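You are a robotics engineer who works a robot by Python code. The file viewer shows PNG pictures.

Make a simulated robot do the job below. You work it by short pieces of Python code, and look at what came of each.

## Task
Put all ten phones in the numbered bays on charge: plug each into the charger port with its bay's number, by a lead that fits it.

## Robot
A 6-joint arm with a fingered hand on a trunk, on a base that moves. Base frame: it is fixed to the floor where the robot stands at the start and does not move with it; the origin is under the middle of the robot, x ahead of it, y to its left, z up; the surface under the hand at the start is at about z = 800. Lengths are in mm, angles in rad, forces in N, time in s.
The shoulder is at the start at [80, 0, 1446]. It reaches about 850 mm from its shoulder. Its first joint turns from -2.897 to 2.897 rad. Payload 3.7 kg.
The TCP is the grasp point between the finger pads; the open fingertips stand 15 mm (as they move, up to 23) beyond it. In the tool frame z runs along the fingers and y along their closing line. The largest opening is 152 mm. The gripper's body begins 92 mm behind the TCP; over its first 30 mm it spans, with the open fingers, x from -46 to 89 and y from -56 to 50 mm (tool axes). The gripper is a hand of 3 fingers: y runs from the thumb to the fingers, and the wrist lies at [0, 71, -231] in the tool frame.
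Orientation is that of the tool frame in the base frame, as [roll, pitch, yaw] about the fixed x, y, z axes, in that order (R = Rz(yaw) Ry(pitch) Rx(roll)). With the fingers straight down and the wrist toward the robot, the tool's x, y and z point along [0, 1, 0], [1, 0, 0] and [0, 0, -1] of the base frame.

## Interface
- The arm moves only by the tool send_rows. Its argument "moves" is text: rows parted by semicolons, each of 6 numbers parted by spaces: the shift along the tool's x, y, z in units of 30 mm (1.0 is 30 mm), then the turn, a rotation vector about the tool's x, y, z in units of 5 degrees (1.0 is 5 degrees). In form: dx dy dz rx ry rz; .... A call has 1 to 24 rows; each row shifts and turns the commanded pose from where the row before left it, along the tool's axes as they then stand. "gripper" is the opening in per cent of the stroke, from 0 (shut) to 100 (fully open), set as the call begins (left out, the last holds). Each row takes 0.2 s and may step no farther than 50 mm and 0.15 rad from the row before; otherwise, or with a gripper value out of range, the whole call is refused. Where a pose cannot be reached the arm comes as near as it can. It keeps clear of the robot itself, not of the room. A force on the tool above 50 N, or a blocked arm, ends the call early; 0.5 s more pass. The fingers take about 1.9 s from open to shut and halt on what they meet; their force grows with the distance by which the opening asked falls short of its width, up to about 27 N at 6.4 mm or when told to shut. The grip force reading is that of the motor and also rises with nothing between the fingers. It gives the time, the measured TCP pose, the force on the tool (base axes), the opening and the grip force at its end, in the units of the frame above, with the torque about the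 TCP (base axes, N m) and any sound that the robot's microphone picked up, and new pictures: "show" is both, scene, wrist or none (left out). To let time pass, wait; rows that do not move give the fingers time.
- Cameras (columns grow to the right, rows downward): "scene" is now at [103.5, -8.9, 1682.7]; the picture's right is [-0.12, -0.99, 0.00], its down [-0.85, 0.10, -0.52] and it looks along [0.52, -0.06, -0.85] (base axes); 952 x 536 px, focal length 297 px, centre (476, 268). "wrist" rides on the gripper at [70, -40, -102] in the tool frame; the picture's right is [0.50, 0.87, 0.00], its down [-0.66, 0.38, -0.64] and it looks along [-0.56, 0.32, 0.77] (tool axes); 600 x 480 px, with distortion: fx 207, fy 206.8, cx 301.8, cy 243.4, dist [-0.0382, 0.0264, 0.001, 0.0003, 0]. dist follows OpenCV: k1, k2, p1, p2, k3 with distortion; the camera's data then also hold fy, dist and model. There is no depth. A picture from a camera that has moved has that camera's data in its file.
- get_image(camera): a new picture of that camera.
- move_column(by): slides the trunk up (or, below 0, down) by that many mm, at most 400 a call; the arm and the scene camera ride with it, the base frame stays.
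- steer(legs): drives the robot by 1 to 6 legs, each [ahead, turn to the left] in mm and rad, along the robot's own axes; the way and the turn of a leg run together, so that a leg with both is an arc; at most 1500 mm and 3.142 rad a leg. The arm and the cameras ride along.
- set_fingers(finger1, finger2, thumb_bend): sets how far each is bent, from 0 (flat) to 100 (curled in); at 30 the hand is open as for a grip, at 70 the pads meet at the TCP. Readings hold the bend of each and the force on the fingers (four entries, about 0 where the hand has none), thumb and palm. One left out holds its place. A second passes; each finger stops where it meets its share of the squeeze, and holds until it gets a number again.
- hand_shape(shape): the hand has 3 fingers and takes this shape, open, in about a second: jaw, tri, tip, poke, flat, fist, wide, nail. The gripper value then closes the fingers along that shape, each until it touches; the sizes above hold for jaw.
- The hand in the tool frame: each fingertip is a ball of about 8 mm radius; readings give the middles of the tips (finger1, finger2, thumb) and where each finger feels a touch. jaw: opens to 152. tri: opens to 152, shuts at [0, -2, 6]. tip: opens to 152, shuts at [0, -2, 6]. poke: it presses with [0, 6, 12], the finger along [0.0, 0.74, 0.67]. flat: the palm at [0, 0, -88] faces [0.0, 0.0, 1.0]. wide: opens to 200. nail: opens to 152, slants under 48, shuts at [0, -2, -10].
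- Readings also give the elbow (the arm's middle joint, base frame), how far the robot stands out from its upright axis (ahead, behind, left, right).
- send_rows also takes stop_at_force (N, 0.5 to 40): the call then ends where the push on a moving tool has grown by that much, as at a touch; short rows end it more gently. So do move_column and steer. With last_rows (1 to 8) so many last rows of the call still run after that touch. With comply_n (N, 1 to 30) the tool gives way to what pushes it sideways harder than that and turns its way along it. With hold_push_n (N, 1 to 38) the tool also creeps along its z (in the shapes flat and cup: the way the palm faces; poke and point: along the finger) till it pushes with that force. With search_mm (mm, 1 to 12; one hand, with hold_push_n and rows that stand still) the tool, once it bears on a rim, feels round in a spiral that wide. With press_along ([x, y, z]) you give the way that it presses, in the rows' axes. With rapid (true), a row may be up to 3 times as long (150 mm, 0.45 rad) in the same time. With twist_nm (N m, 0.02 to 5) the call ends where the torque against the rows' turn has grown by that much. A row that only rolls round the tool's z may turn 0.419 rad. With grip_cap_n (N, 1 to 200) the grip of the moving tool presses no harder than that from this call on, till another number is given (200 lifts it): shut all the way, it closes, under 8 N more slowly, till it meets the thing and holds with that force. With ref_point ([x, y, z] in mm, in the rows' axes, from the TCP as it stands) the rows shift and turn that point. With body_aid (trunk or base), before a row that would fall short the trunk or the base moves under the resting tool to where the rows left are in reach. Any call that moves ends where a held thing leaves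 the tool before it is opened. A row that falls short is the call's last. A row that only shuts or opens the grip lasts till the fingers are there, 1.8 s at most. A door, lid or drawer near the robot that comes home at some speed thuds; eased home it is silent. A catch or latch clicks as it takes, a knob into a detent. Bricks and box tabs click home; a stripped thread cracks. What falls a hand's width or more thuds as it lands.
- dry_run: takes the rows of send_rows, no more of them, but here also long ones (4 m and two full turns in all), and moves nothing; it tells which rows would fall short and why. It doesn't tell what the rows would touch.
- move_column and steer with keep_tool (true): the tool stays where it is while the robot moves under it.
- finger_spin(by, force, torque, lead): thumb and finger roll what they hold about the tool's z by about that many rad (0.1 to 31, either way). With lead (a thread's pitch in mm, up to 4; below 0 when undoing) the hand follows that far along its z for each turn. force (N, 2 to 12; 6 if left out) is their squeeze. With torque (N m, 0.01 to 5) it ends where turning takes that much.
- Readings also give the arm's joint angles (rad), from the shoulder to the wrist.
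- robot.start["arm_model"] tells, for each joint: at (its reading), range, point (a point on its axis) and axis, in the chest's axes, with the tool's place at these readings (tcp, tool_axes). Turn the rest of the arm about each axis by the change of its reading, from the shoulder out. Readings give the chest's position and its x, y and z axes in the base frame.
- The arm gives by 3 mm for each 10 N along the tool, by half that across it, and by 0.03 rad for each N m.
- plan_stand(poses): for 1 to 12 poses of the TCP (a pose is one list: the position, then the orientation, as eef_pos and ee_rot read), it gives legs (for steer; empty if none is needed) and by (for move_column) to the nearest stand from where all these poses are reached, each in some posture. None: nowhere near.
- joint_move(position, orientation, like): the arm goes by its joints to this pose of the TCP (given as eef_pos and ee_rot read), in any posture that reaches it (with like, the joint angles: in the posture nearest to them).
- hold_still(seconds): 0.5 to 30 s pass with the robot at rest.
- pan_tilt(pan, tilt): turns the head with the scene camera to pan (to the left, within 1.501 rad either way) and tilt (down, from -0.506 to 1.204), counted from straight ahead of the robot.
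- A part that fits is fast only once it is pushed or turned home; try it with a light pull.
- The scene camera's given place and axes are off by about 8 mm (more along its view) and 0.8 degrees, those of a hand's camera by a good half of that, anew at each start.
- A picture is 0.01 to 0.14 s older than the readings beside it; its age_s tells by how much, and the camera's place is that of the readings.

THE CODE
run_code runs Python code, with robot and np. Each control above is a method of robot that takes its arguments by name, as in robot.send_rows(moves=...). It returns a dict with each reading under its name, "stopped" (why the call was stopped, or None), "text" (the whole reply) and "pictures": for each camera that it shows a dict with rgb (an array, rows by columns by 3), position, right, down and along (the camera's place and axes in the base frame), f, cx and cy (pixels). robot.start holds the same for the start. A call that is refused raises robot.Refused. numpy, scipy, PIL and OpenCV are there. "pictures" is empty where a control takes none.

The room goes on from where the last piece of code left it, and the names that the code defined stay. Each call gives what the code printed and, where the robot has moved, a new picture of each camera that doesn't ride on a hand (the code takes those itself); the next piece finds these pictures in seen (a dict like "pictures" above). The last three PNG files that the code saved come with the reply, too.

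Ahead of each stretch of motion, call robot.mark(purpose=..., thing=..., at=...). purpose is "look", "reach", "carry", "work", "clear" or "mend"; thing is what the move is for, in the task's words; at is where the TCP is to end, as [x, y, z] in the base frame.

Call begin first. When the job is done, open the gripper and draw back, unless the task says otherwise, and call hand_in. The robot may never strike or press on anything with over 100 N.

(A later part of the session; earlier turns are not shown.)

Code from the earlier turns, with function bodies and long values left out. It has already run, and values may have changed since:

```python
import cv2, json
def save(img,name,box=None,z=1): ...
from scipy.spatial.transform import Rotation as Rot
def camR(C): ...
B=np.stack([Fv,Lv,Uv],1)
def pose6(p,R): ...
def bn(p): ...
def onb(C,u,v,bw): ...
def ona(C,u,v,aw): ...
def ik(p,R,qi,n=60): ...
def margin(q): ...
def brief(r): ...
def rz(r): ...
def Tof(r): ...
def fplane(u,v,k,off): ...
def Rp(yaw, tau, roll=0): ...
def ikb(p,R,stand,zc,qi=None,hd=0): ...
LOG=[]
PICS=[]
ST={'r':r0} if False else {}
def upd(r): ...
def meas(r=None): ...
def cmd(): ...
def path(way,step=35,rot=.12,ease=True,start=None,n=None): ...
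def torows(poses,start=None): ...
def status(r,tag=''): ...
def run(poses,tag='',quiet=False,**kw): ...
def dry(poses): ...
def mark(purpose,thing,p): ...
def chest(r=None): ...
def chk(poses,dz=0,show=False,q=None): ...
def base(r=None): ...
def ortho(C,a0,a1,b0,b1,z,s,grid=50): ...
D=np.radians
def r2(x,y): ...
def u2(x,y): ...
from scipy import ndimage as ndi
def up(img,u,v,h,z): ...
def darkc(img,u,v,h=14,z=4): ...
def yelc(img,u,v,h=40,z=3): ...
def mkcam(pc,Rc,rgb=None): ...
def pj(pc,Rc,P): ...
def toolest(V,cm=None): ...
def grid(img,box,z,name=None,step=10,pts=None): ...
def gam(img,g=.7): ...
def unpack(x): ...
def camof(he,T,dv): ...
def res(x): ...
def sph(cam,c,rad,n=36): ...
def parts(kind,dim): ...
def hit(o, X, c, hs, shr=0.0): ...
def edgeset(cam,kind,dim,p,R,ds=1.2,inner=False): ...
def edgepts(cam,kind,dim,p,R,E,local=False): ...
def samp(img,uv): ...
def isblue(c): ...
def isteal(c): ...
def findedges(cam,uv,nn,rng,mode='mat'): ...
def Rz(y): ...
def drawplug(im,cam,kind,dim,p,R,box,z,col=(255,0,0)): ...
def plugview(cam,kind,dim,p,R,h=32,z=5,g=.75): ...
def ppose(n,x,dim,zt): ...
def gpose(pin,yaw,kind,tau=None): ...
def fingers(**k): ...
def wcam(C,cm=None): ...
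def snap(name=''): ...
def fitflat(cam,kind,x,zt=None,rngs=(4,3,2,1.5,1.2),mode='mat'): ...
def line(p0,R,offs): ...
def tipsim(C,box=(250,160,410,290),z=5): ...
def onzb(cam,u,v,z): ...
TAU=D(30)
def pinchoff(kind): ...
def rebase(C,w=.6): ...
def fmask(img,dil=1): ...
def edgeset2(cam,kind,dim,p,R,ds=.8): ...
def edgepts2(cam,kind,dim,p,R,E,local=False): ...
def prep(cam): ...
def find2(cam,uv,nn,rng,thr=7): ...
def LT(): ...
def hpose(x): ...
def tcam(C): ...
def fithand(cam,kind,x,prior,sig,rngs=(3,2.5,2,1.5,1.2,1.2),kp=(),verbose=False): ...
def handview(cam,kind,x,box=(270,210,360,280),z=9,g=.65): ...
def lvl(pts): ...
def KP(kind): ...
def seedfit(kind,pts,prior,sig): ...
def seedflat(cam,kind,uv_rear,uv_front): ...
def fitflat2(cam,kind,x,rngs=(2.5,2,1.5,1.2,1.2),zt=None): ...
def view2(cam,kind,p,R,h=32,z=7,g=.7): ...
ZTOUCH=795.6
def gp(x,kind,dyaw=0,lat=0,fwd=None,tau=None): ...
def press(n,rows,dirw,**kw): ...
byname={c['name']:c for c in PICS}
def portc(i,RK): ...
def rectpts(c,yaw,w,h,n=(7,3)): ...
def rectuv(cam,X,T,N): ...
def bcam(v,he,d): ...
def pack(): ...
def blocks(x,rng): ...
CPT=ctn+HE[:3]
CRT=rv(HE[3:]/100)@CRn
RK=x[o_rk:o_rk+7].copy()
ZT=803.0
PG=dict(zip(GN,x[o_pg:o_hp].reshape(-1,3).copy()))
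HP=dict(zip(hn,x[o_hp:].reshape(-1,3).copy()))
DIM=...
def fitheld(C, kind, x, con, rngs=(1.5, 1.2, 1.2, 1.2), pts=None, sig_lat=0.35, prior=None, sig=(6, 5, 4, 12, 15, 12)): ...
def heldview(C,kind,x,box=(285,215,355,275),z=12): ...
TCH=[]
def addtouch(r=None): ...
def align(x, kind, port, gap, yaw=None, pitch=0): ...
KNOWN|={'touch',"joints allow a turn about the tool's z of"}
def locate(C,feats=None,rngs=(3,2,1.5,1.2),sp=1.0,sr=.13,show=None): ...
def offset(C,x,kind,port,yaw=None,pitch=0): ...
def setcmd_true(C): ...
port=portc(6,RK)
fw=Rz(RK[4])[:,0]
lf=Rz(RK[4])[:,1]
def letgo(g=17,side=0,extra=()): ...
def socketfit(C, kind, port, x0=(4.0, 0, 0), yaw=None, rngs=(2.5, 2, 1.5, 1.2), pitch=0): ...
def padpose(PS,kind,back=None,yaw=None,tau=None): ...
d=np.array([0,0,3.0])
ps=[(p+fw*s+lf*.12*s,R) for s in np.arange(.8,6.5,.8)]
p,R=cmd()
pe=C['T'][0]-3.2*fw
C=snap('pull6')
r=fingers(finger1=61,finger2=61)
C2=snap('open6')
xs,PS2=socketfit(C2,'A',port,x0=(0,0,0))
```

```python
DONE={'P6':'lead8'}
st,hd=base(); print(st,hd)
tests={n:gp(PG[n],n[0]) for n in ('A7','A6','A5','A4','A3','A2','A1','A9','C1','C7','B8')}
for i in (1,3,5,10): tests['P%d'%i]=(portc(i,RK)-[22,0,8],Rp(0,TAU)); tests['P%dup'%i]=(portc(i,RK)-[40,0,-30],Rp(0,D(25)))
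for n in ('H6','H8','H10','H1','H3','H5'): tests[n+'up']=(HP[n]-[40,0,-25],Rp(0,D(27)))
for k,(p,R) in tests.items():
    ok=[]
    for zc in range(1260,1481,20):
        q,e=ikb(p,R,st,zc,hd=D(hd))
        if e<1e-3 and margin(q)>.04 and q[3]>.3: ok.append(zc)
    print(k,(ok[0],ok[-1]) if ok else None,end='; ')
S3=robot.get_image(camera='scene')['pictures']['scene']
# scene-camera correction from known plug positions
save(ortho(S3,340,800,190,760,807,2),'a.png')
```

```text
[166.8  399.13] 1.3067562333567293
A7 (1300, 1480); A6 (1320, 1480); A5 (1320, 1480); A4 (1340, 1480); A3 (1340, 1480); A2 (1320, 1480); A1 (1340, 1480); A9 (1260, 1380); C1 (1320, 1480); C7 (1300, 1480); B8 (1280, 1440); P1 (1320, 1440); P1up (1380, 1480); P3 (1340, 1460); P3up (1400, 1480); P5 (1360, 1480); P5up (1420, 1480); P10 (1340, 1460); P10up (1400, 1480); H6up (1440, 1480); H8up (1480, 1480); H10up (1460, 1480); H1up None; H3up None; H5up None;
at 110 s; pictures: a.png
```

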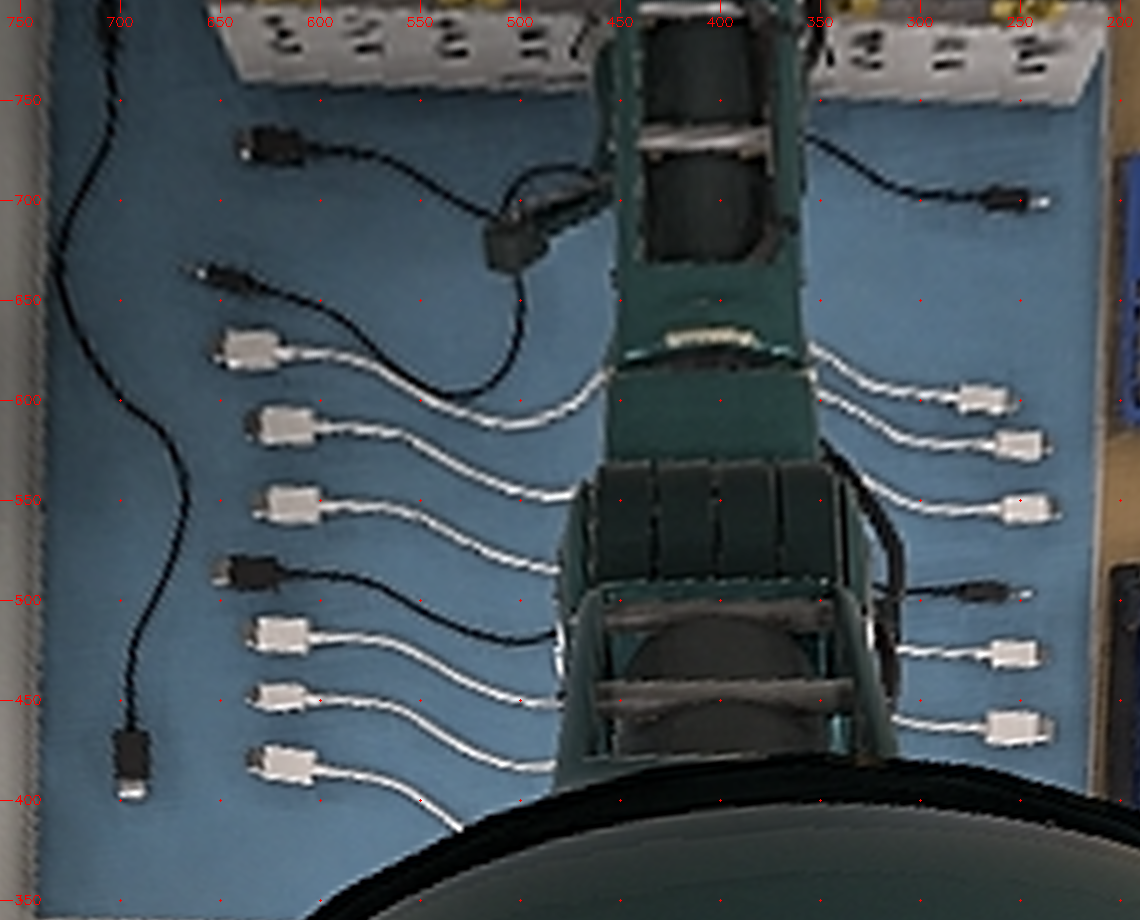

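```python
FWD={'A':18.8,'C':17.5,'B':16.0}; OPEN={'A':17,'C':14.5,'B':12.5}
def hover(kind,x,thing,via=(),h=36,dyaw=0,lat=0,gripper=True,step=38,rot=.135):
    G=gp(x,kind,dyaw,lat); ps=path(list(via)+[(G[0]+[0,0,h],G[1])],step=step,rot=rot); c=chk(ps+[G]); print('hover rows',len(ps),c[:2])
    assert c[1]<2e-3 and c[0]>.02
    mark('reach',thing,G[0])
    r=run(ps,'hover',**({'gripper':OPEN[kind]} if gripper else {}))
    if gripper: fingers(thumb_bend=100)
    return look(kind,x)
def look(kind,x,h=45,z=7):
    C=snap('hover'); rebase(C,.5); cam=wcam(C); cam['T']=cmd(); cam=mkcam(cmd()[0]+cmd()[1]@CPT,cmd()[1]@CRT,C['rgb']); C['cam']=cam
    best=None
    for dx in (0,-2.5,2.5):
        for dy in (0,-2.5,2.5):
            y,e,a_,b_=fitflat2(cam,kind,np.array(x)+[dx,dy,0]); sc_=a_/b_/(.3+e)
            if best is None or sc_>best[0]: best=(sc_,y,e,a_,b_)
    _,y,e,a_,b_=best; print('plug',y[:2],np.degrees(y[2]).round(1),'shift',y[:2]-x[:2],e,a_,b_)
    save(np.hstack([view2(cam,kind,*ppose(0,y,DIM[kind],ZT),h=40,z=9),cv2.resize(gam(C['rgb'],.8),(900,720),interpolation=cv2.INTER_CUBIC)]),'a.png'); return y
setcmd_true(C2); p,R=cmd()
mark('clear','plug in port 6',p+[-18,0,34])
r=run(path([(p+[-3,0,12],R),(p+[-18,2,34],R)],step=14),'up')
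xa=hover('A',PG['A7'],'charger plug of a white lead',via=[([650,500,862],Rp(D(35),TAU))])
```

```text
up t 111.7 stop None p [701.12 409.05 874.3 ] err [-0.74  0.11  0.49] rerr [-0.09  0.04  0.01] F [ 0.01  0.5  -0.7 ] ff [0.0, 0.0, 0.0, 0.1, 0.1, 0.1] zc 1446.3
hover rows 14 (np.float64(0.207), np.float64(0.0))
hover t 114.8 stop None p [618.78 617.78 834.5 ] err [ 0.28 -0.58  2.9 ] rerr [0.23 0.05 0.3 ] F [0.54 0.21 0.  ] ff [0.0, 0.1, 0.0, 0.0, 0.0, 0.0] zc 1446.3
fingers None [69.0, 69.0, 96.0] [(19.9, -9.6), (20.3, -10.2), (-25.6, -36.4)] [0.1, 0.0, 0.0, 0.0, 0.1, 0.0]
plug [619.13 636.16] 88.1 shift [-0.14 -0.99] 0.72 158 165
at 116 s; pictures: scene, a.png
```

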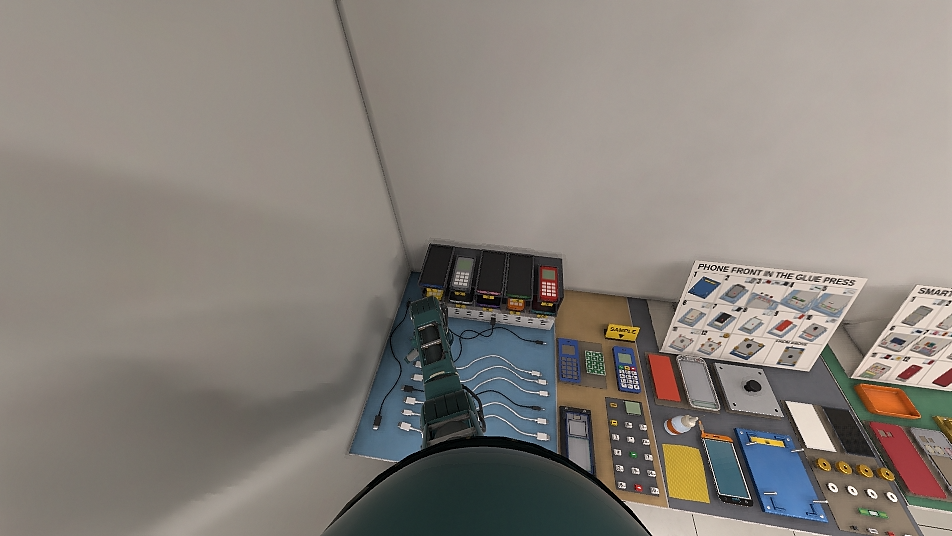

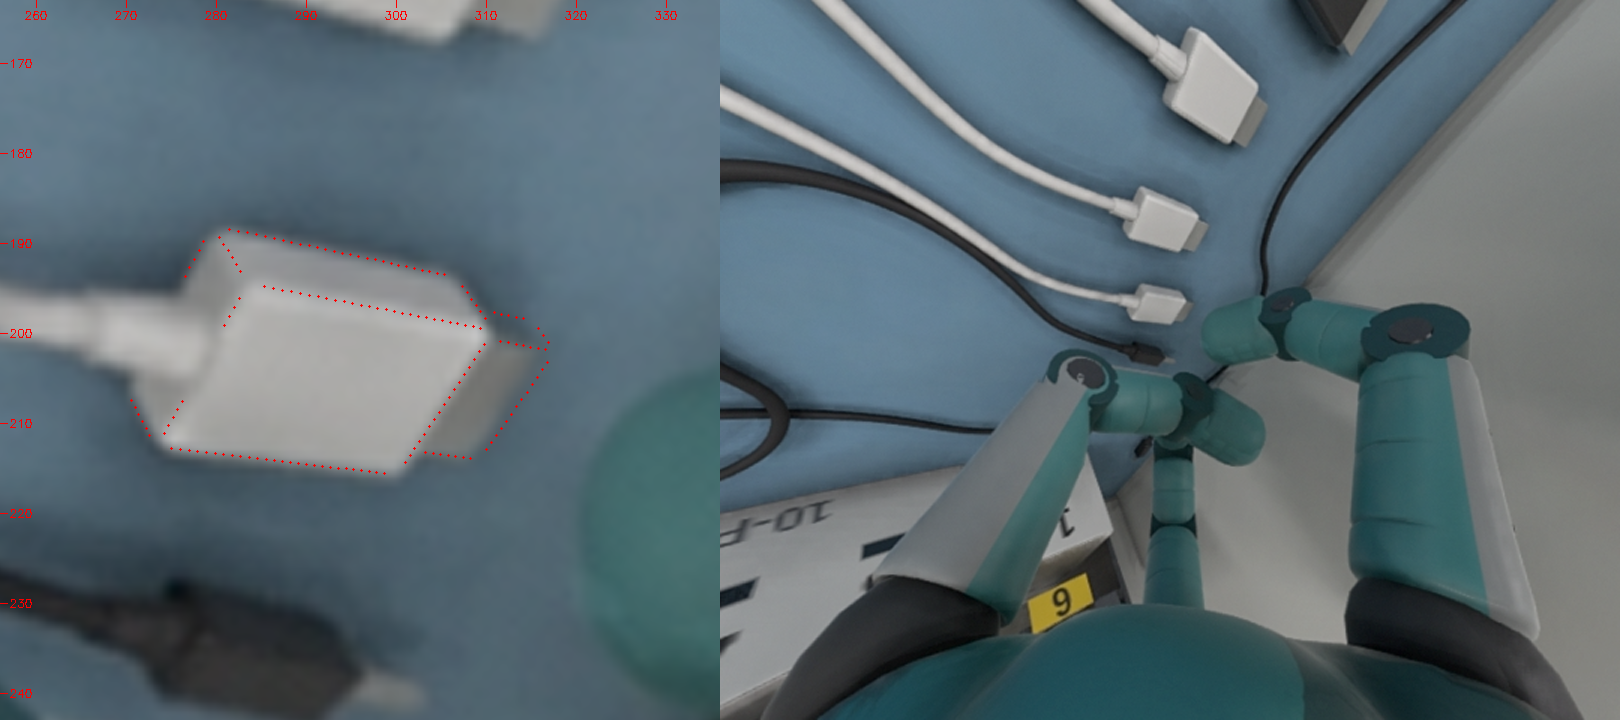

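```python
KNOWN|={'mean force'}
def down(kind,x,dyaw=0,lat=0,n=4):
    G=gp(x,kind,dyaw,lat); r=run(path([(G[0]+[0,0,9],G[1]),(G[0]+[0,0,2.5],G[1])],step=11),'near',quiet=True)
    r=press(n,7,[0,0,-1]); C=snap('touch'); p,R=toolest(C); ST['cmd']=(B@(np.r_[cmd()[0][:2],p[2]-.6*r['contact_force'][2]]),ST['cmd'][1])
    ok=max(r['finger forces'][:2])>1 and abs(p[2]-ZTOUCH)<2.6; print('z',round(p[2],1),'ok',ok); return ok
def closelift(kind,thing,h=36,d=(0,0)):
    r=fingers(finger1=100,finger2=100); Cc=snap('closed'); TCH.clear()
    p,R=cmd(); mark('carry',thing,p+[d[0],d[1],h])
    r=run(path([(p+[0,0,10],R),(p+[d[0],d[1],h],R)],step=11),'lift'); print(lvl(r['fingertips'][:2]),lvl(r.get('touch',[])))
    C=snap('lift'); return Cc,C
def autofit(C,kind,con,x0=None,spread=1.):
    import io,contextlib
    x0=np.array([FWD[kind]-1,con[1],con[2]+1,0,0,0.]) if x0 is None else np.array(x0[:6]); best=None; rs=np.random.RandomState(1); cam=C.setdefault('tc',tcam(C)); prep(cam); cands=[]
    for i in range(260):
        y=x0+(rs.randn(6)*[2.2,.8,1.5,5,5,6]*spread if i else 0); Rl=Rot.from_euler('ZYX',[y[3],-y[4],y[5]],degrees=True).as_matrix(); y[1]+=(Rl.T@(con-y[:3]))[1]
        cands.append((score(cam,kind,y),y))
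    cands.sort(key=lambda t:-t[0]); res_=[]
    for s_,y in cands[:10]:
        with contextlib.redirect_stdout(io.StringIO()):
            try: z=fitheld(C,kind,y,con,rngs=(2,1.5,1.2),prior=x0)
            except Exception: continue
        res_.append((score(cam,kind,z,tol=.6),z))
    res_.sort(key=lambda t:-t[0]); print([(round(s,1),z[:6].round(1).tolist()) for s,z in res_[:3]])
    return fitheld(C,kind,res_[0][1],con,prior=x0)
def score(cam,kind,y,tol=1.2):
    p,R=hpose(y); p=CPT+(p-CPT)/(y[6] if len(y)>6 else 1); E=edgeset2(cam,kind,DIM[kind],p,R,ds=1.1); uv,nn=edgepts2(cam,kind,DIM[kind],p,R,E); tg,w=find2(cam,uv,nn,1.5)
    vis_=ndi.map_coordinates(cam['mask'].astype(np.uint8),[uv[:,1],uv[:,0]],order=0)==0; d=np.linalg.norm(tg-uv,axis=1)
    return float((w*np.exp(-.5*(d/tol)**2)).sum()-.25*vis_.sum())
def showheld(C,kind,x,others=()):
    save(np.hstack([heldview(C,kind,x,z=11),grid(gam(C['rgb'],.65),(285,215,355,275),11)]),'a.png')
if down('A',xa):
    Cc,C=closelift('A','charger plug of a white lead'); con=addtouch(); xh=autofit(C,'A',con); showheld(C,'A',xh)
```

```text
press None {} p [617.74 618.08 797.1 ] F [ 0.9  -0.31  2.1 ] [2.0, 0.6]
z 797.0 ok True
fingers None [71.0, 70.0, 100.0] [(17.6, -6.6), (17.1, -6.7), (-28.8, -41.2)] [7.6, 7.8, 0.1, 0.0, 0.0, 0.1]
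lift t 121.8 stop None p [617.41 618.96 832.1 ] err [-1.1   1.59  0.39] rerr [-0.11  0.    0.23] F [ 0.69 -0.41 -0.2 ] ff [3.2, 3.2, 0.0, 0.1, 0.0, 0.0] zc 1446.0
[array([ 3.6, 11.6,  7. ]), array([  4.9, -16.2,   9.2])] [array([6.4, 4.9, 2.4]), array([ 10.7, -10.7,   3.7])]
[(20.0, [24.0, -2.9, 3.3, -1.5, 3.1, -9.2]), (17.0, [23.2, -1.8, 4.4, 3.4, 6.8, -10.4]), (16.5, [22.9, -1.7, 4.9, 3.9, 8.2, -4.2])]
held [ 24.08  -2.96   3.1   -1.71   2.53 -11.05   1.02] rms 0.5 n 58 sd [0.71 0.47 0.47 0.66 0.69 1.9 ] contact in plug [-15.6  -0.2   0.6]
at 122 s; pictures: scene, a.png
```

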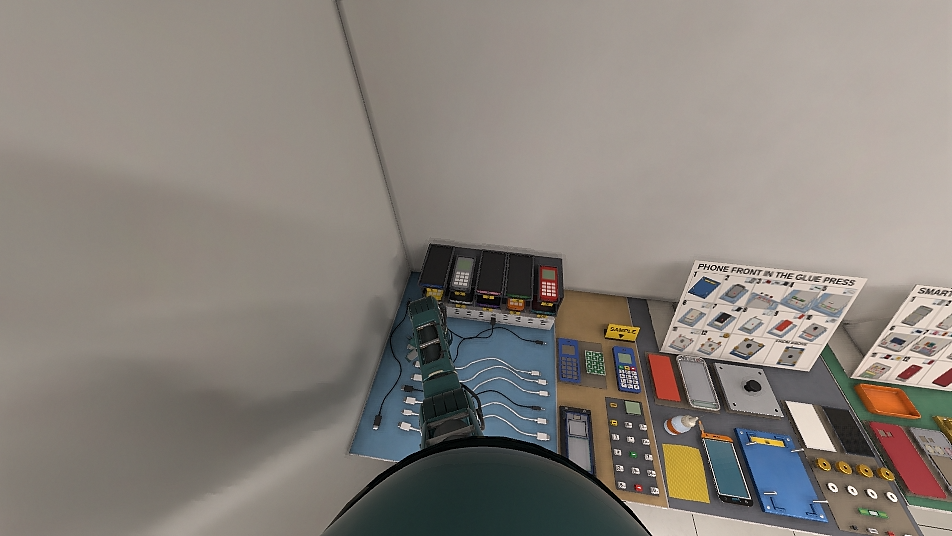

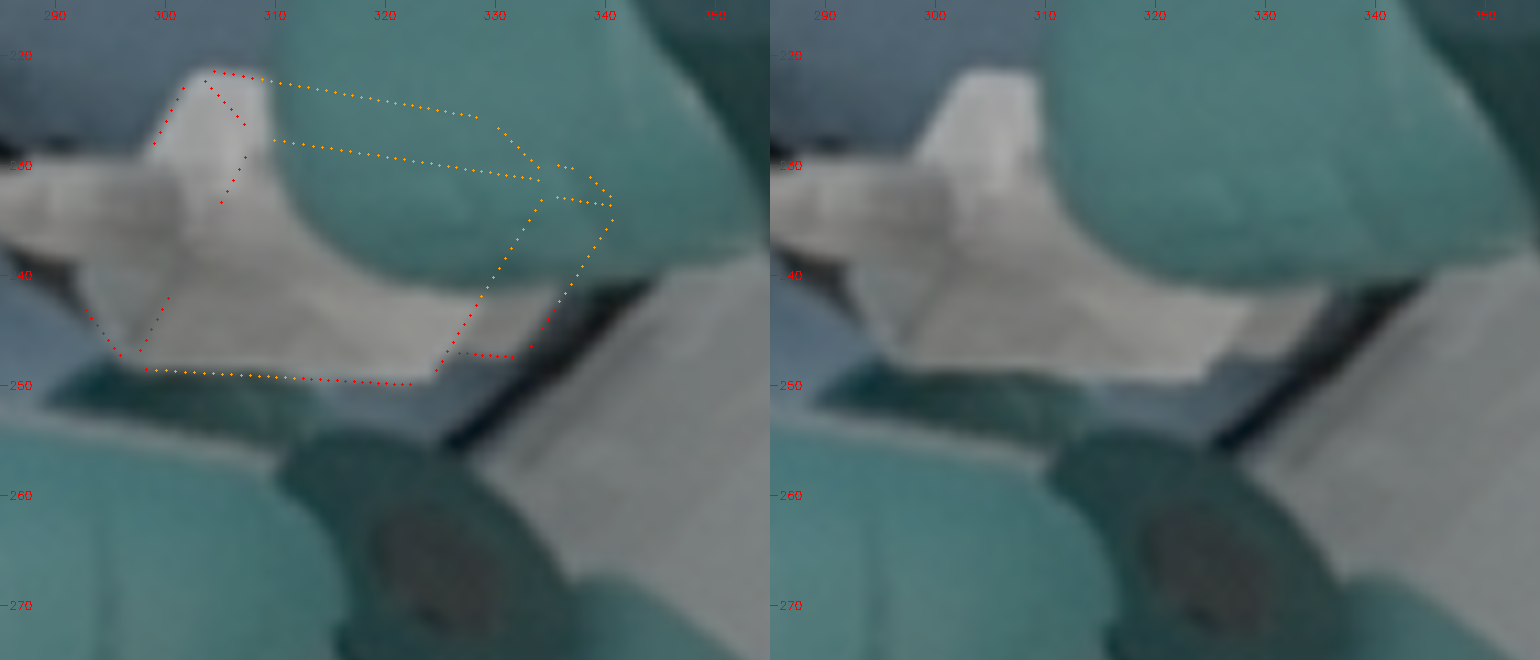

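```python
r=fingers(finger1=100,finger2=100); TCH.clear(); print(lvl(r['fingertips'][:2]),lvl(r.get('touch',[])))
C=snap('tight'); con=addtouch(); xh=autofit(C,'A',con,x0=xh); showheld(C,'A',xh)
```

```text
fingers None [73.0, 66.0, 100.0] [(8.9, -3.9), (19.3, 0.6), (-28.9, -39.9)] [6.1, 7.4, 0.0, 0.0, 0.0, 0.1]
[array([1.3, 8. , 5.3]), array([  9.2, -16.3,   4.6])] [array([ 6.7,  0.8, -0.5]), array([ 15.3, -12.2,  -1.7])]
[(12.9, [36.1, -12.0, 2.0, -16.2, -1.8, -1.4]), (12.8, [36.1, -12.3, 2.0, -16.7, -2.1, -0.9]), (11.6, [35.7, -11.9, 1.9, -17.4, -3.0, -8.5])]
held [ 37.28 -13.     1.61 -16.73  -3.88   2.83   0.99] rms 0.86 n 38 sd [2.16 1.35 1.14 1.73 1.18 1.96] contact in plug [-27.2  -0.1  -4.6]
at 123 s; pictures: scene, a.png
```

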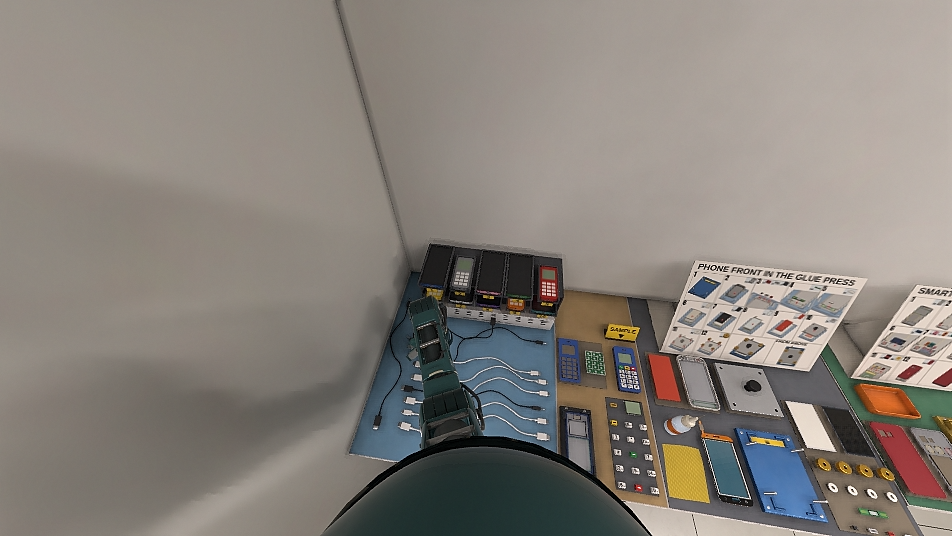

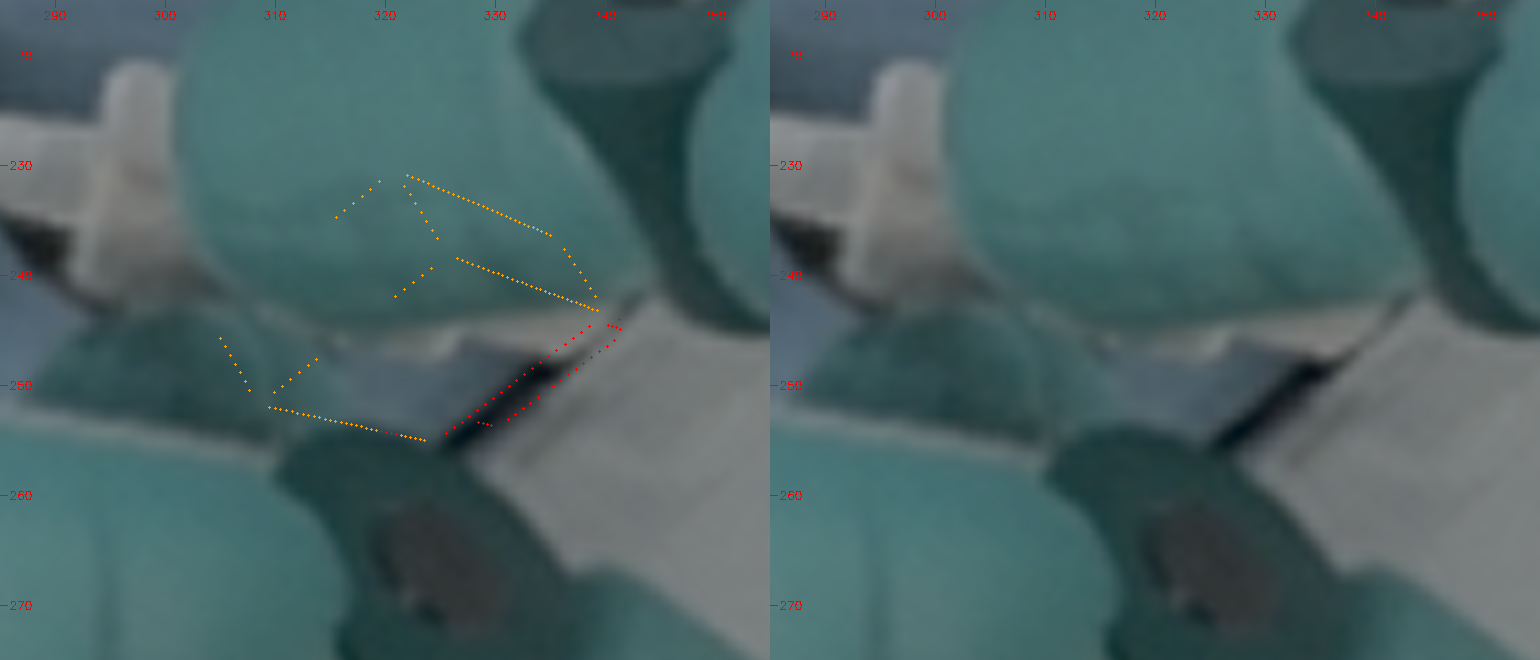

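```python
for L in LOG:
    if 62<L['t']<66 or 78<L['t']<82 or L['t']>114:
        print(L['t'],L['bend'],rz(L)[:2],'ff',L['finger forces'][:2],L['finger_force'],'F',(B.T@np.array(L['contact_force'])).round(1),'mean',L.get('mean force'),'z',L['eef_pos'][2],'touch',[t.tolist() for t in lvl(L.get('touch',[]))])
save(np.hstack([grid(gam(c['rgb'],.65),(270,180,400,290),4.5,step=20) for c in PICS[-4:-1]]),'a.png'); save(gam(PICS[-1]['rgb'],.7),'b.png',(200,140,440,340),4)
```

```text
62.7 [68.0, 67.0, 100.0] [(23.4, -10.8), (24.3, -10.7)] ff [0.8, 0.2] 0.4 F [-0.   0.6  0.4] mean None z 795.4 touch [[2.1, 17.6, 4.3]]
63.7 [71.0, 72.0, 100.0] [(16.8, -9.0), (17.5, -13.6)] ff [15.3, 12.4] 13.9 F [0.7 0.3 4.1] mean [0.62, -0.49, 4.95] z 798.8 touch [[5.3, 8.6, 6.9], [5.6, -7.8, 10.5]]
65.4 [72.0, 71.0, 100.0] [(16.2, -10.4), (19.8, -11.4)] ff [11.6, 11.6] 11.7 F [ 0.6 -0.6  0.4] mean None z 826.6 touch [[6.7, 6.2, 6.5], [7.6, -10.3, 9.0]]
78.9 [69.0, 69.0, 100.0] [(22.2, -10.4), (21.8, -9.7)] ff [0.1, 4.0] 2.2 F [-1.1 -0.6  4.1] mean [-0.32, -0.14, 2.6] z 795.9 touch [[2.7, -15.7, 3.5]]
80.0 [72.0, 71.0, 100.0] [(16.0, -11.9), (18.8, -9.2)] ff [13.1, 20.2] 16.8 F [-1.5 -1.5  7.2] mean [-0.65, 0.17, 7.77] z 796.1 touch [[5.2, 7.8, 9.6], [5.2, -10.8, 5.1]]
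81.4 [72.0, 71.0, 100.0] [(16.0, -11.9), (18.8, -9.2)] ff [12.4, 12.6] 12.4 F [-0.2 -0.1 -0.2] mean None z 833.2 touch [[5.7, 7.3, 8.9], [8.0, -9.0, 7.1]]
114.8 [69.0, 69.0, 55.0] [(19.9, -9.6), (20.3, -10.2)] ff [0.0, 0.1] 0.0 F [0.5 0.2 0. ] mean None z 834.5 touch []
116.0 [69.0, 69.0, 96.0] [(19.9, -9.6), (20.3, -10.2)] ff [0.1, 0.0] 0.2 F [-0.5 -0.1 -0.6] mean [0.13, -0.03, 0.18] z 834.7 touch []
117.4 [69.0, 69.0, 100.0] [(19.9, -9.6), (20.3, -10.2)] ff [0.0, 0.5] 0.7 F [0.4 0.1 0.9] mean None z 798.4 touch [[9.7, -29.5, 10.8]]
119.3 [69.0, 69.0, 100.0] [(20.8, -10.4), (20.3, -10.2)] ff [2.0, 0.6] 1.4 F [ 0.9 -0.3  2.1] mean [-0.37, 0.35, 2.79] z 797.1 touch [[1.9, 17.3, 4.5], [2.9, -15.5, 3.6]]
120.3 [71.0, 70.0, 100.0] [(17.6, -6.6), (17.1, -6.7)] ff [7.6, 7.8] 7.9 F [-0.1 -0.6 11.5] mean [-0.18, -0.04, 8.34] z 799.4 touch [[3.0, 11.0, 3.1], [4.0, -11.7, 0.6]]
121.8 [71.0, 69.0, 100.0] [(13.3, -4.3), (18.4, -5.5)] ff [3.2, 3.2] 2.9 F [ 0.7 -0.4 -0.2] mean None z 832.1 touch [[6.4, 4.9, 2.4], [10.7, -10.7, 3.7]]
122.6 [73.0, 66.0, 100.0] [(8.9, -3.9), (19.3, 0.6)] ff [6.1, 7.4] 6.6 F [ 0.5 -0.  -0.2] mean [0.14, 0.23, -0.08] z 831.9 touch [[6.7, 0.8, -0.5], [15.3, -12.2, -1.7]]
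at 123 s; pictures: a.png, b.png
```

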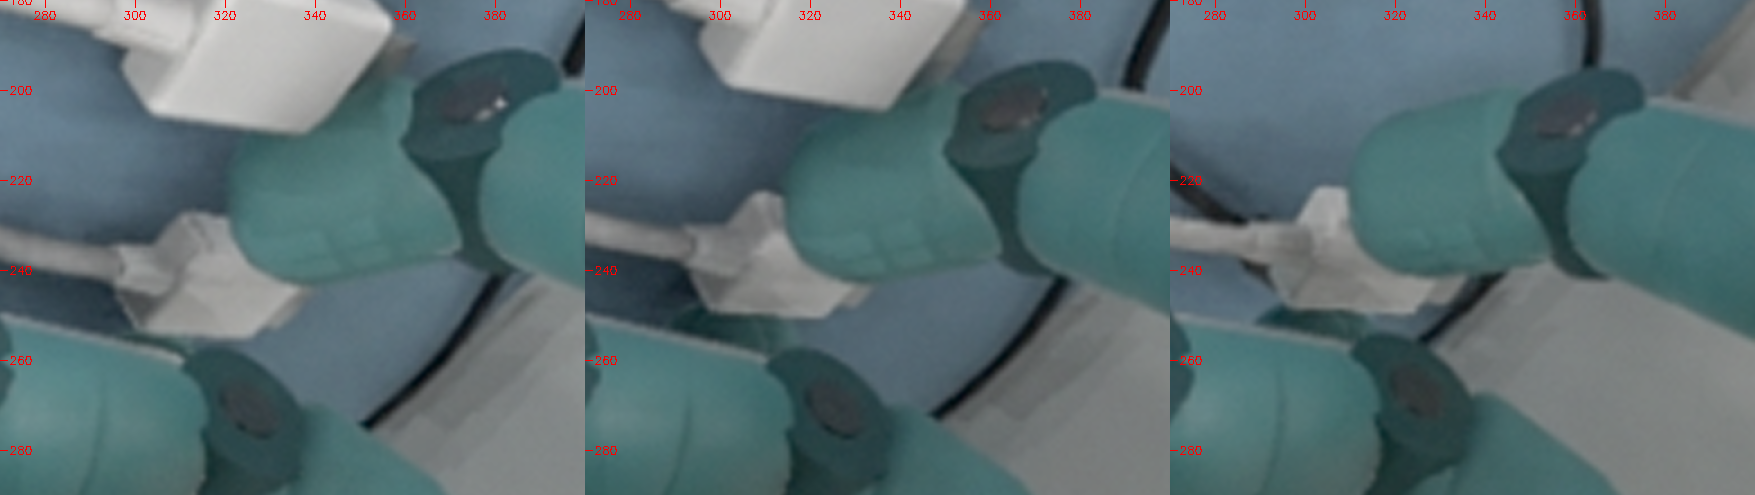

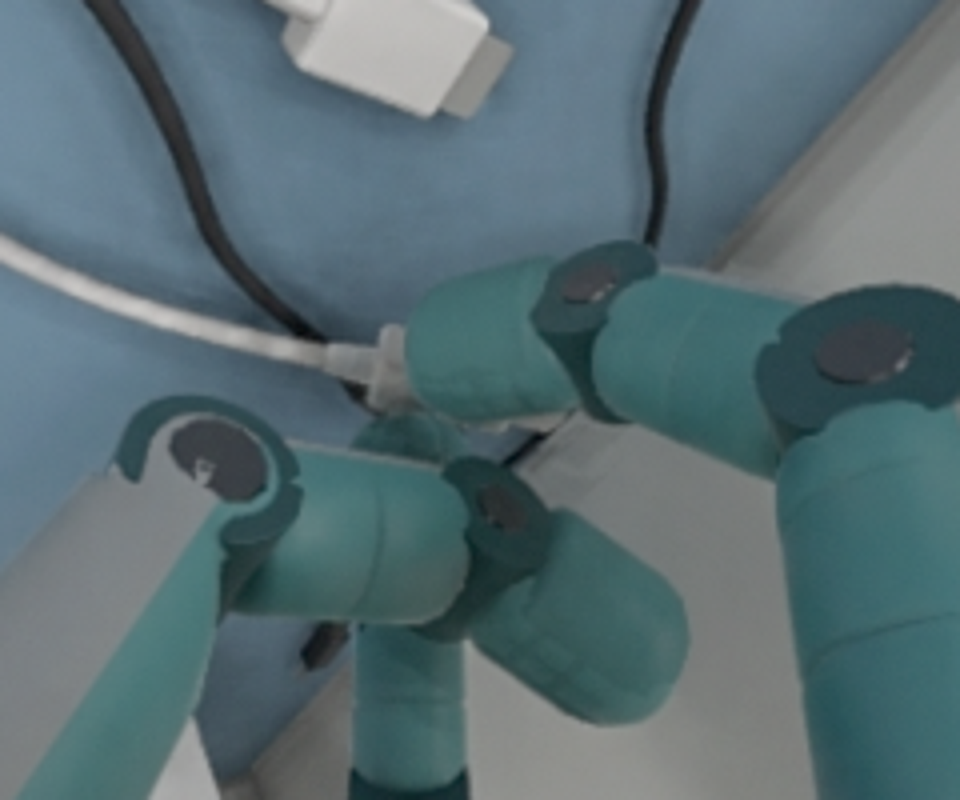

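```python
p,R=cmd(); R2=Rz(D(-26))@R; cpt=LT()@np.array([11,-5.7,-1.])
tgt=np.array([619.5,624,803+5.5]); pd=tgt-R2@cpt; print(pd)
mark('mend','charger plug of a white lead',pd)
ps=path([(pd+[0,0,7],R2),(pd+[0,0,1],R2)],step=8,rot=.1); r=run(ps,'set down',stop_at_force=3)
r=letgo(17); r=fingers(thumb_bend=100)
xa=look('A',np.array([619.5,636,D(90)]))
```

```text
[609.32 616.94 809.5 ]
set down t 124.5 stop stopped in row 3: the held thing left the tool; the commanded pose is now the measured one p [617.31 618.66 828.3 ] err [0. 0. 0.] rerr [0. 0. 0.] F [-0.08  0.06  0.1 ] ff [0.0, 0.0, 0.0, 0.0, 0.1, 0.0] zc 1446.1
let go t 126.2 stop None p [615.62 607.32 859.3 ] err [-0.48  0.6   2.  ] rerr [-0.01 -0.11 -0.06] F [ 0.04 -0.28 -0.1 ] ff [0.0, 0.0, 0.0, 0.0, 0.0, 0.0] zc 1446.1
fingers None [69.0, 69.0, 95.0] [(21.2, -9.7), (21.0, -9.8), (-25.2, -35.6)] [0.1, 0.0, 0.0, 0.0, 0.1, 0.1]
plug [622.69 638.78] 96.0 shift [3.19 2.78] 0.92 127 168
at 127 s; pictures: scene, a.png
```

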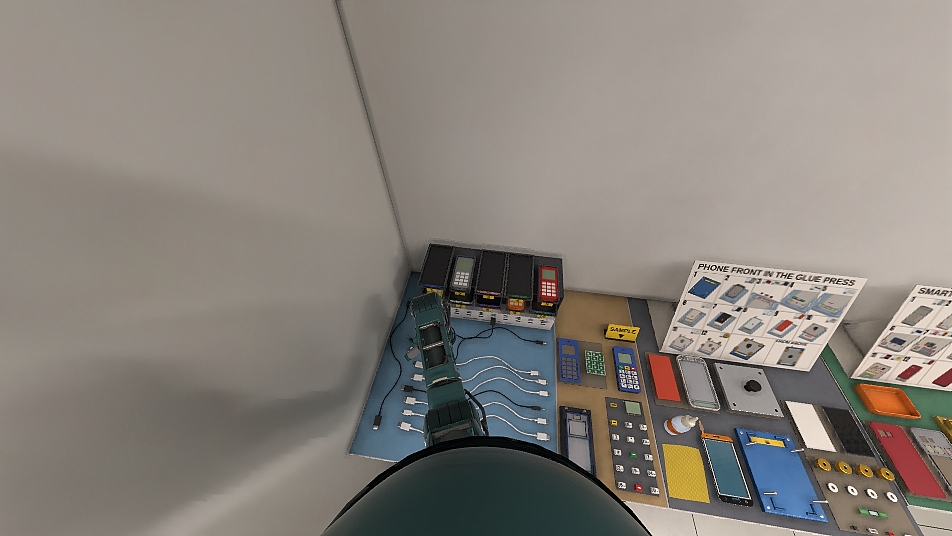

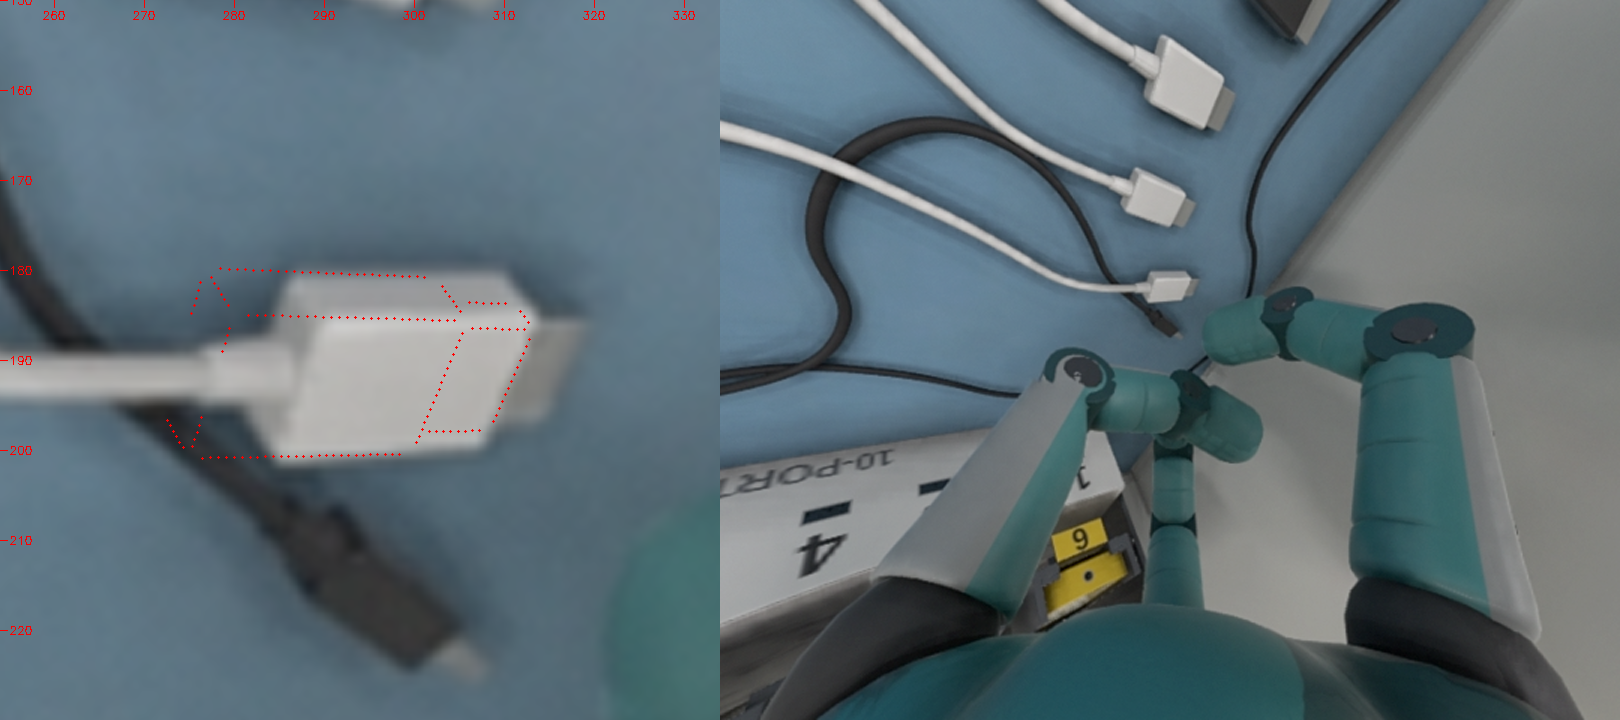

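```python
C=PICS[-1]; cam=C['cam']
xa,e,a_,b_=fitflat2(cam,'A',seedflat(cam,'A',(288,193.5),(311,193))); print(xa[:2],np.degrees(xa[2]),e,a_,b_)
xb,e,a_,b_=fitflat2(cam,'B',seedflat(cam,'B',(290,213.5),(302.5,222))); print(xb[:2],np.degrees(xb[2]),e,a_,b_)
def footprint(im,G,kind,a1,b1,s,rho=None):
    rho=rho or 8.45+OPEN[kind]*.76
    for sg in(1,-1):
        for k,(ro,z,rad) in enumerate(((rho,-10,7.5),(rho+7,-15,8),(rho+14,-20,8))):
            P=G[0]+G[1]@np.array([sg*.866*ro,.5*ro,z]); cv2.circle(im,(int((b1-P[1])*s),int((a1-P[0])*s)),int(rad*s),(255,255-110*k,0),1)
    return im
def orthob(cam,a0,a1,b0,b1,z,s,grid_=20):
    c=dict(cam); c['position']=B@cam['position']; M=B@camR(cam); c['right'],c['down'],c['along']=M.T; return ortho(c,a0,a1,b0,b1,z,s,grid_)
def topview(cam,G,kind,z=None,h=70,s=5):
    a,b=G[0][:2].round(); return footprint(orthob(cam,a-h,a+h,b-h,b+h,z or ZT+3,s),G,kind,a+h,b+h,s)
save(np.hstack([view2(cam,'A',*ppose(0,xa,DIM['A'],ZT),h=35,z=10),topview(cam,gp(xa,'A'),'A')]),'a.png')
```

```text
[620.95 646.57] 99.10727973176158 0.68 157 168
[655.52 655.31] 59.663193452713315 0.94 106 110
at 127 s; pictures: a.png
```

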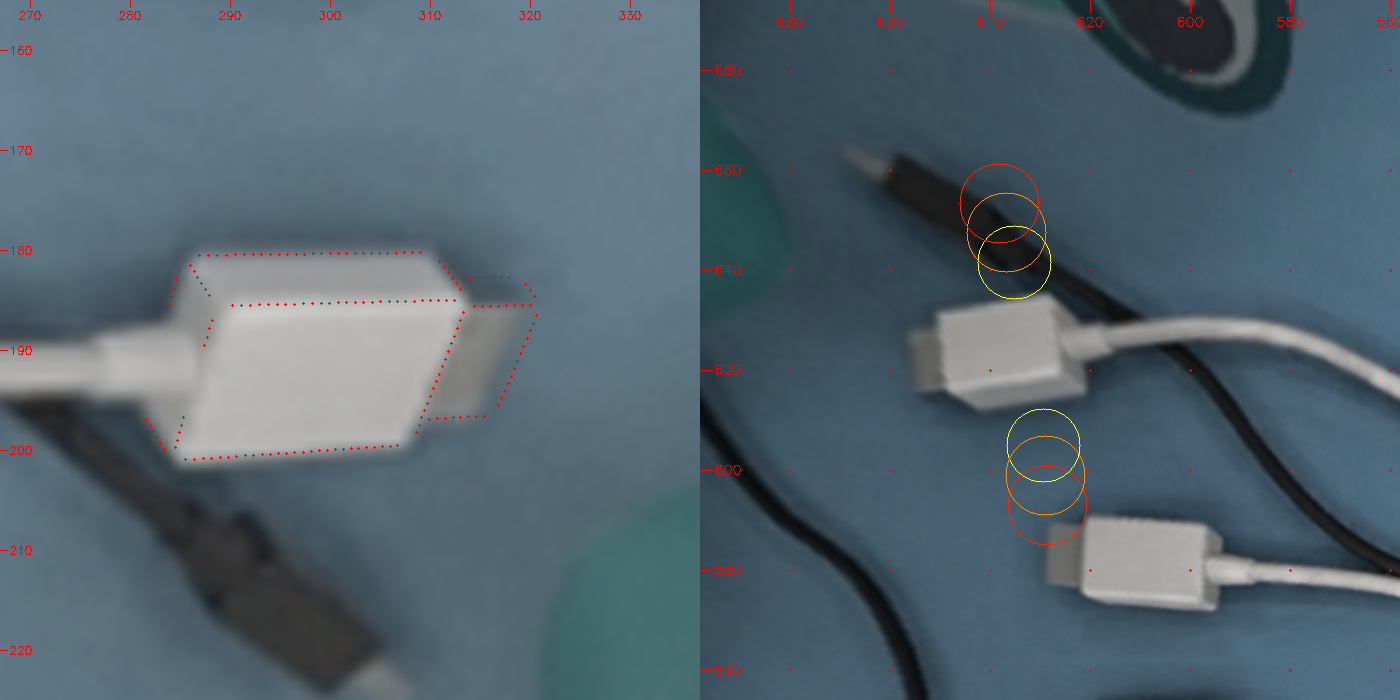

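```python
G=gp(xa,'A',dyaw=D(-4)); l_=G[1][:,0]
mark('mend','charger plug of a white lead',G[0]+17*l_+[0,0,6.3])
ps=path([(G[0]+[0,0,16],G[1])],step=16)+line(*G,[(0,0,9),l_*2+[0,0,6.3],l_*7+[0,0,6.3],l_*12+[0,0,6.3],l_*16+[0,0,6.3],l_*17.5+[0,0,6.3],l_*14+[0,0,9],l_*11+[0,0,16],l_*10+[0,0,22]])
r=run(ps,'nudge',stop_at_force=6)
x0=xa+np.r_[l_[:2]*10,0]; xa=look('A',x0); cam=PICS[-1]['cam']; save(topview(cam,gp(xa,'A'),'A'),'b.png')
```

```text
nudge t 131.8 stop None p [610.75 627.02 817.3 ] err [-2.73 -0.04 -0.3 ] rerr [-0.07  0.11 -0.22] F [-0.1  0.2  0.5] ff [0.0, 0.0, 0.0, 0.0, 0.0, 0.0] zc 1446.1
plug [606.54 645.57] 103.4 shift [-4.45 -0.11] 1.02 127 165
at 132 s; pictures: scene, a.png, b.png
```

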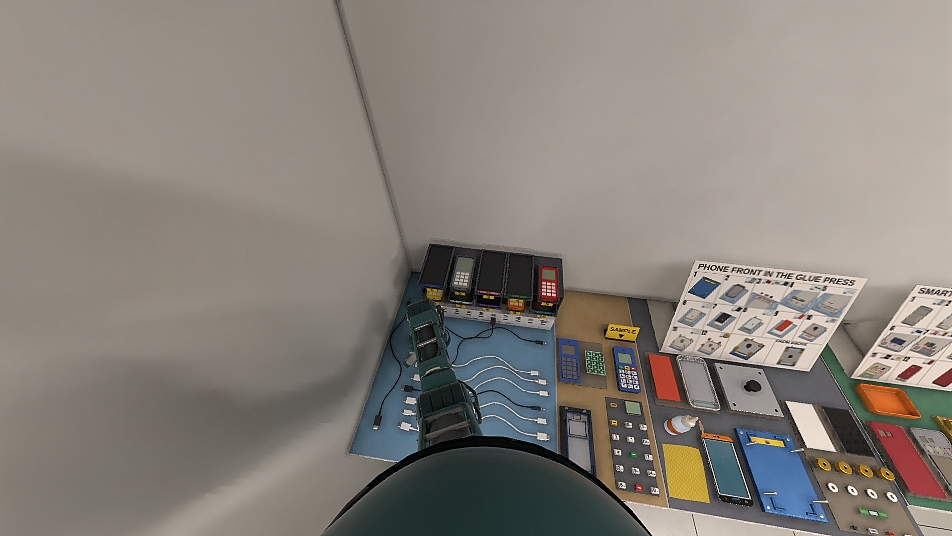

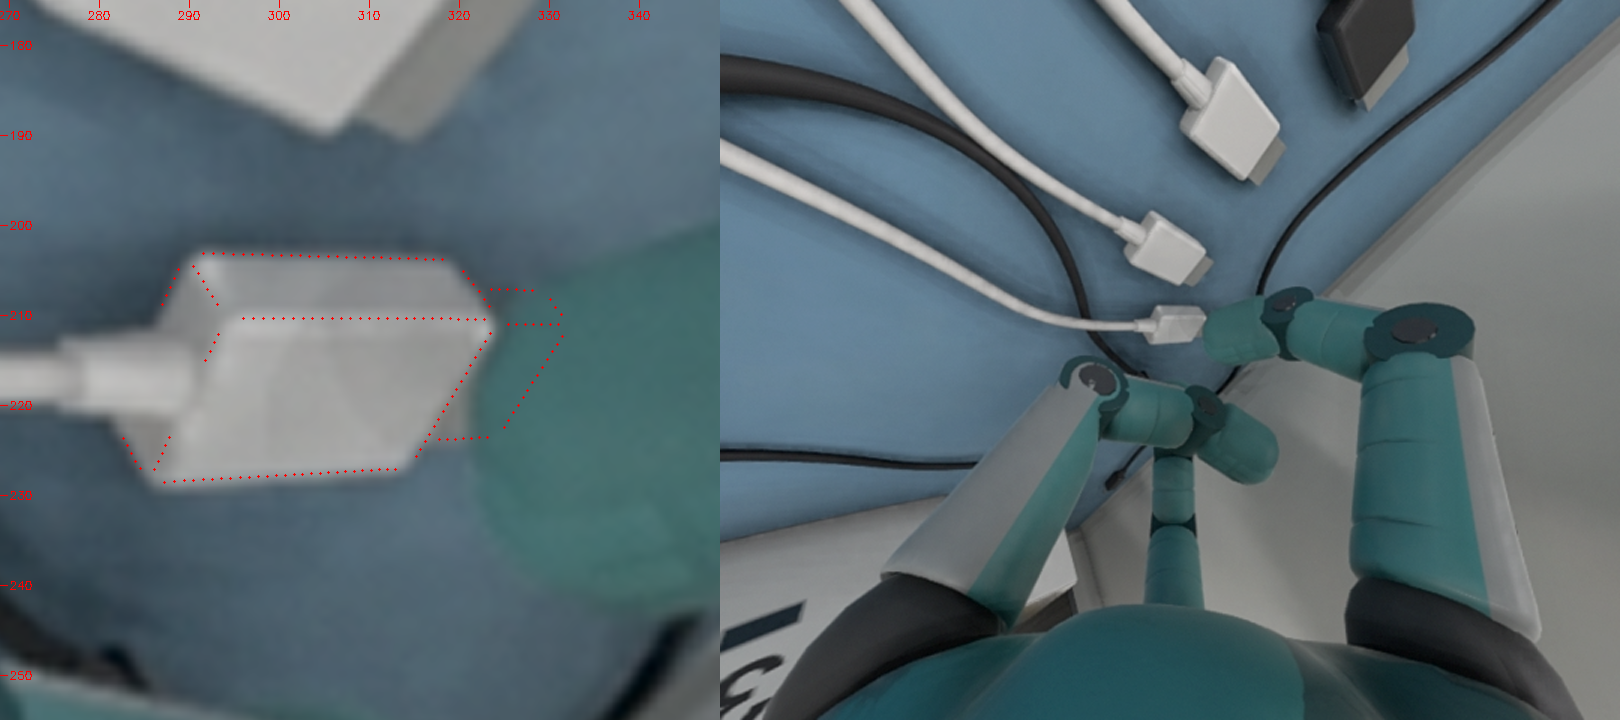

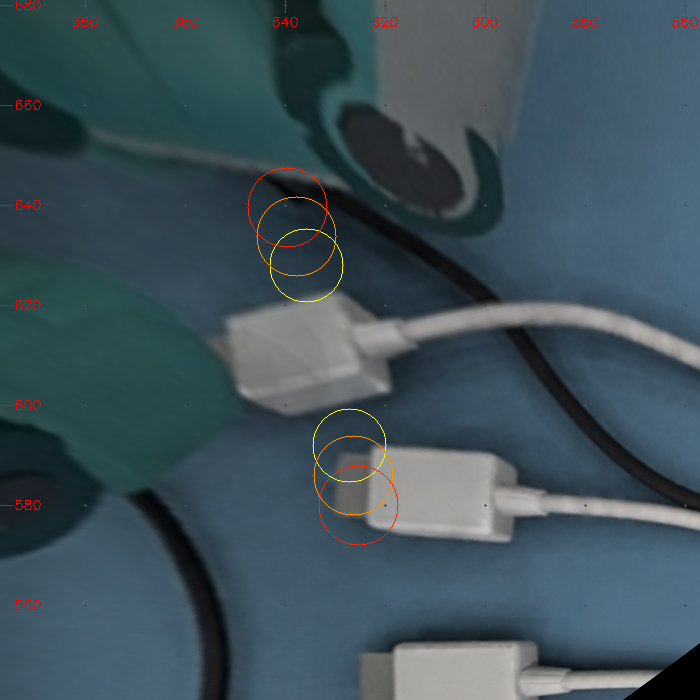

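```python
print(cmd(),xa,RK,PG)
C=snap('again'); cam=mkcam(cmd()[0]+cmd()[1]@CPT,cmd()[1]@CRT,C['rgb']); 
save(cv2.resize(gam(C['rgb'],.8),(1200,960),interpolation=cv2.INTER_CUBIC),'a.png')
S=robot.get_image(camera='scene')['pictures']['scene']; save(ortho(S,330,800,190,750,ZT+3,2),'b.png')
```

```text
(array([612.2 , 627.11, 817.52]), array([[-1.  , -0.07, -0.04],
       [-0.09,  0.86,  0.5 ],
       [ 0.  ,  0.5 , -0.87]])) [606.54 645.57   1.8 ] [748.13 427.76 836.07  38.97  -0.01  13.2    5.61] {'A1': array([419.55, 616.85,   1.44]), 'A2': array([439.91, 241.42,  -1.61]), 'A3': array([480.58, 620.2 ,   1.57]), 'A4': array([510.39, 634.59,   1.55]), 'A5': array([543.9 , 615.16,   1.58]), 'A6': array([582.26, 618.89,   1.58]), 'A7': array([619.26, 637.15,   1.53]), 'A8': array([649.97, 257.18,  -1.56]), 'A9': array([718.13, 625.29,   1.49]), 'B4': array([506.57, 255.88,  -1.58]), 'B8': array([652.55, 635.86,   1.55]), 'B9': array([697.47, 246.97,  -1.63]), 'C1': array([371.95, 241.18,  -1.66]), 'C2': array([451.06, 619.68,   1.55]), 'C3': array([476.63, 241.39,  -1.58]), 'C5': array([547.51, 236.23,  -1.56]), 'C6': array([578.35, 239.98,  -1.58]), 'C7': array([608.07, 258.14,  -1.59]), 'A8b': array([649.38, 259.18,  -1.53]), 'A8c': array([626.52, 275.5 ,  -1.7 ])}
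at 132 s; pictures: a.png, b.png
```

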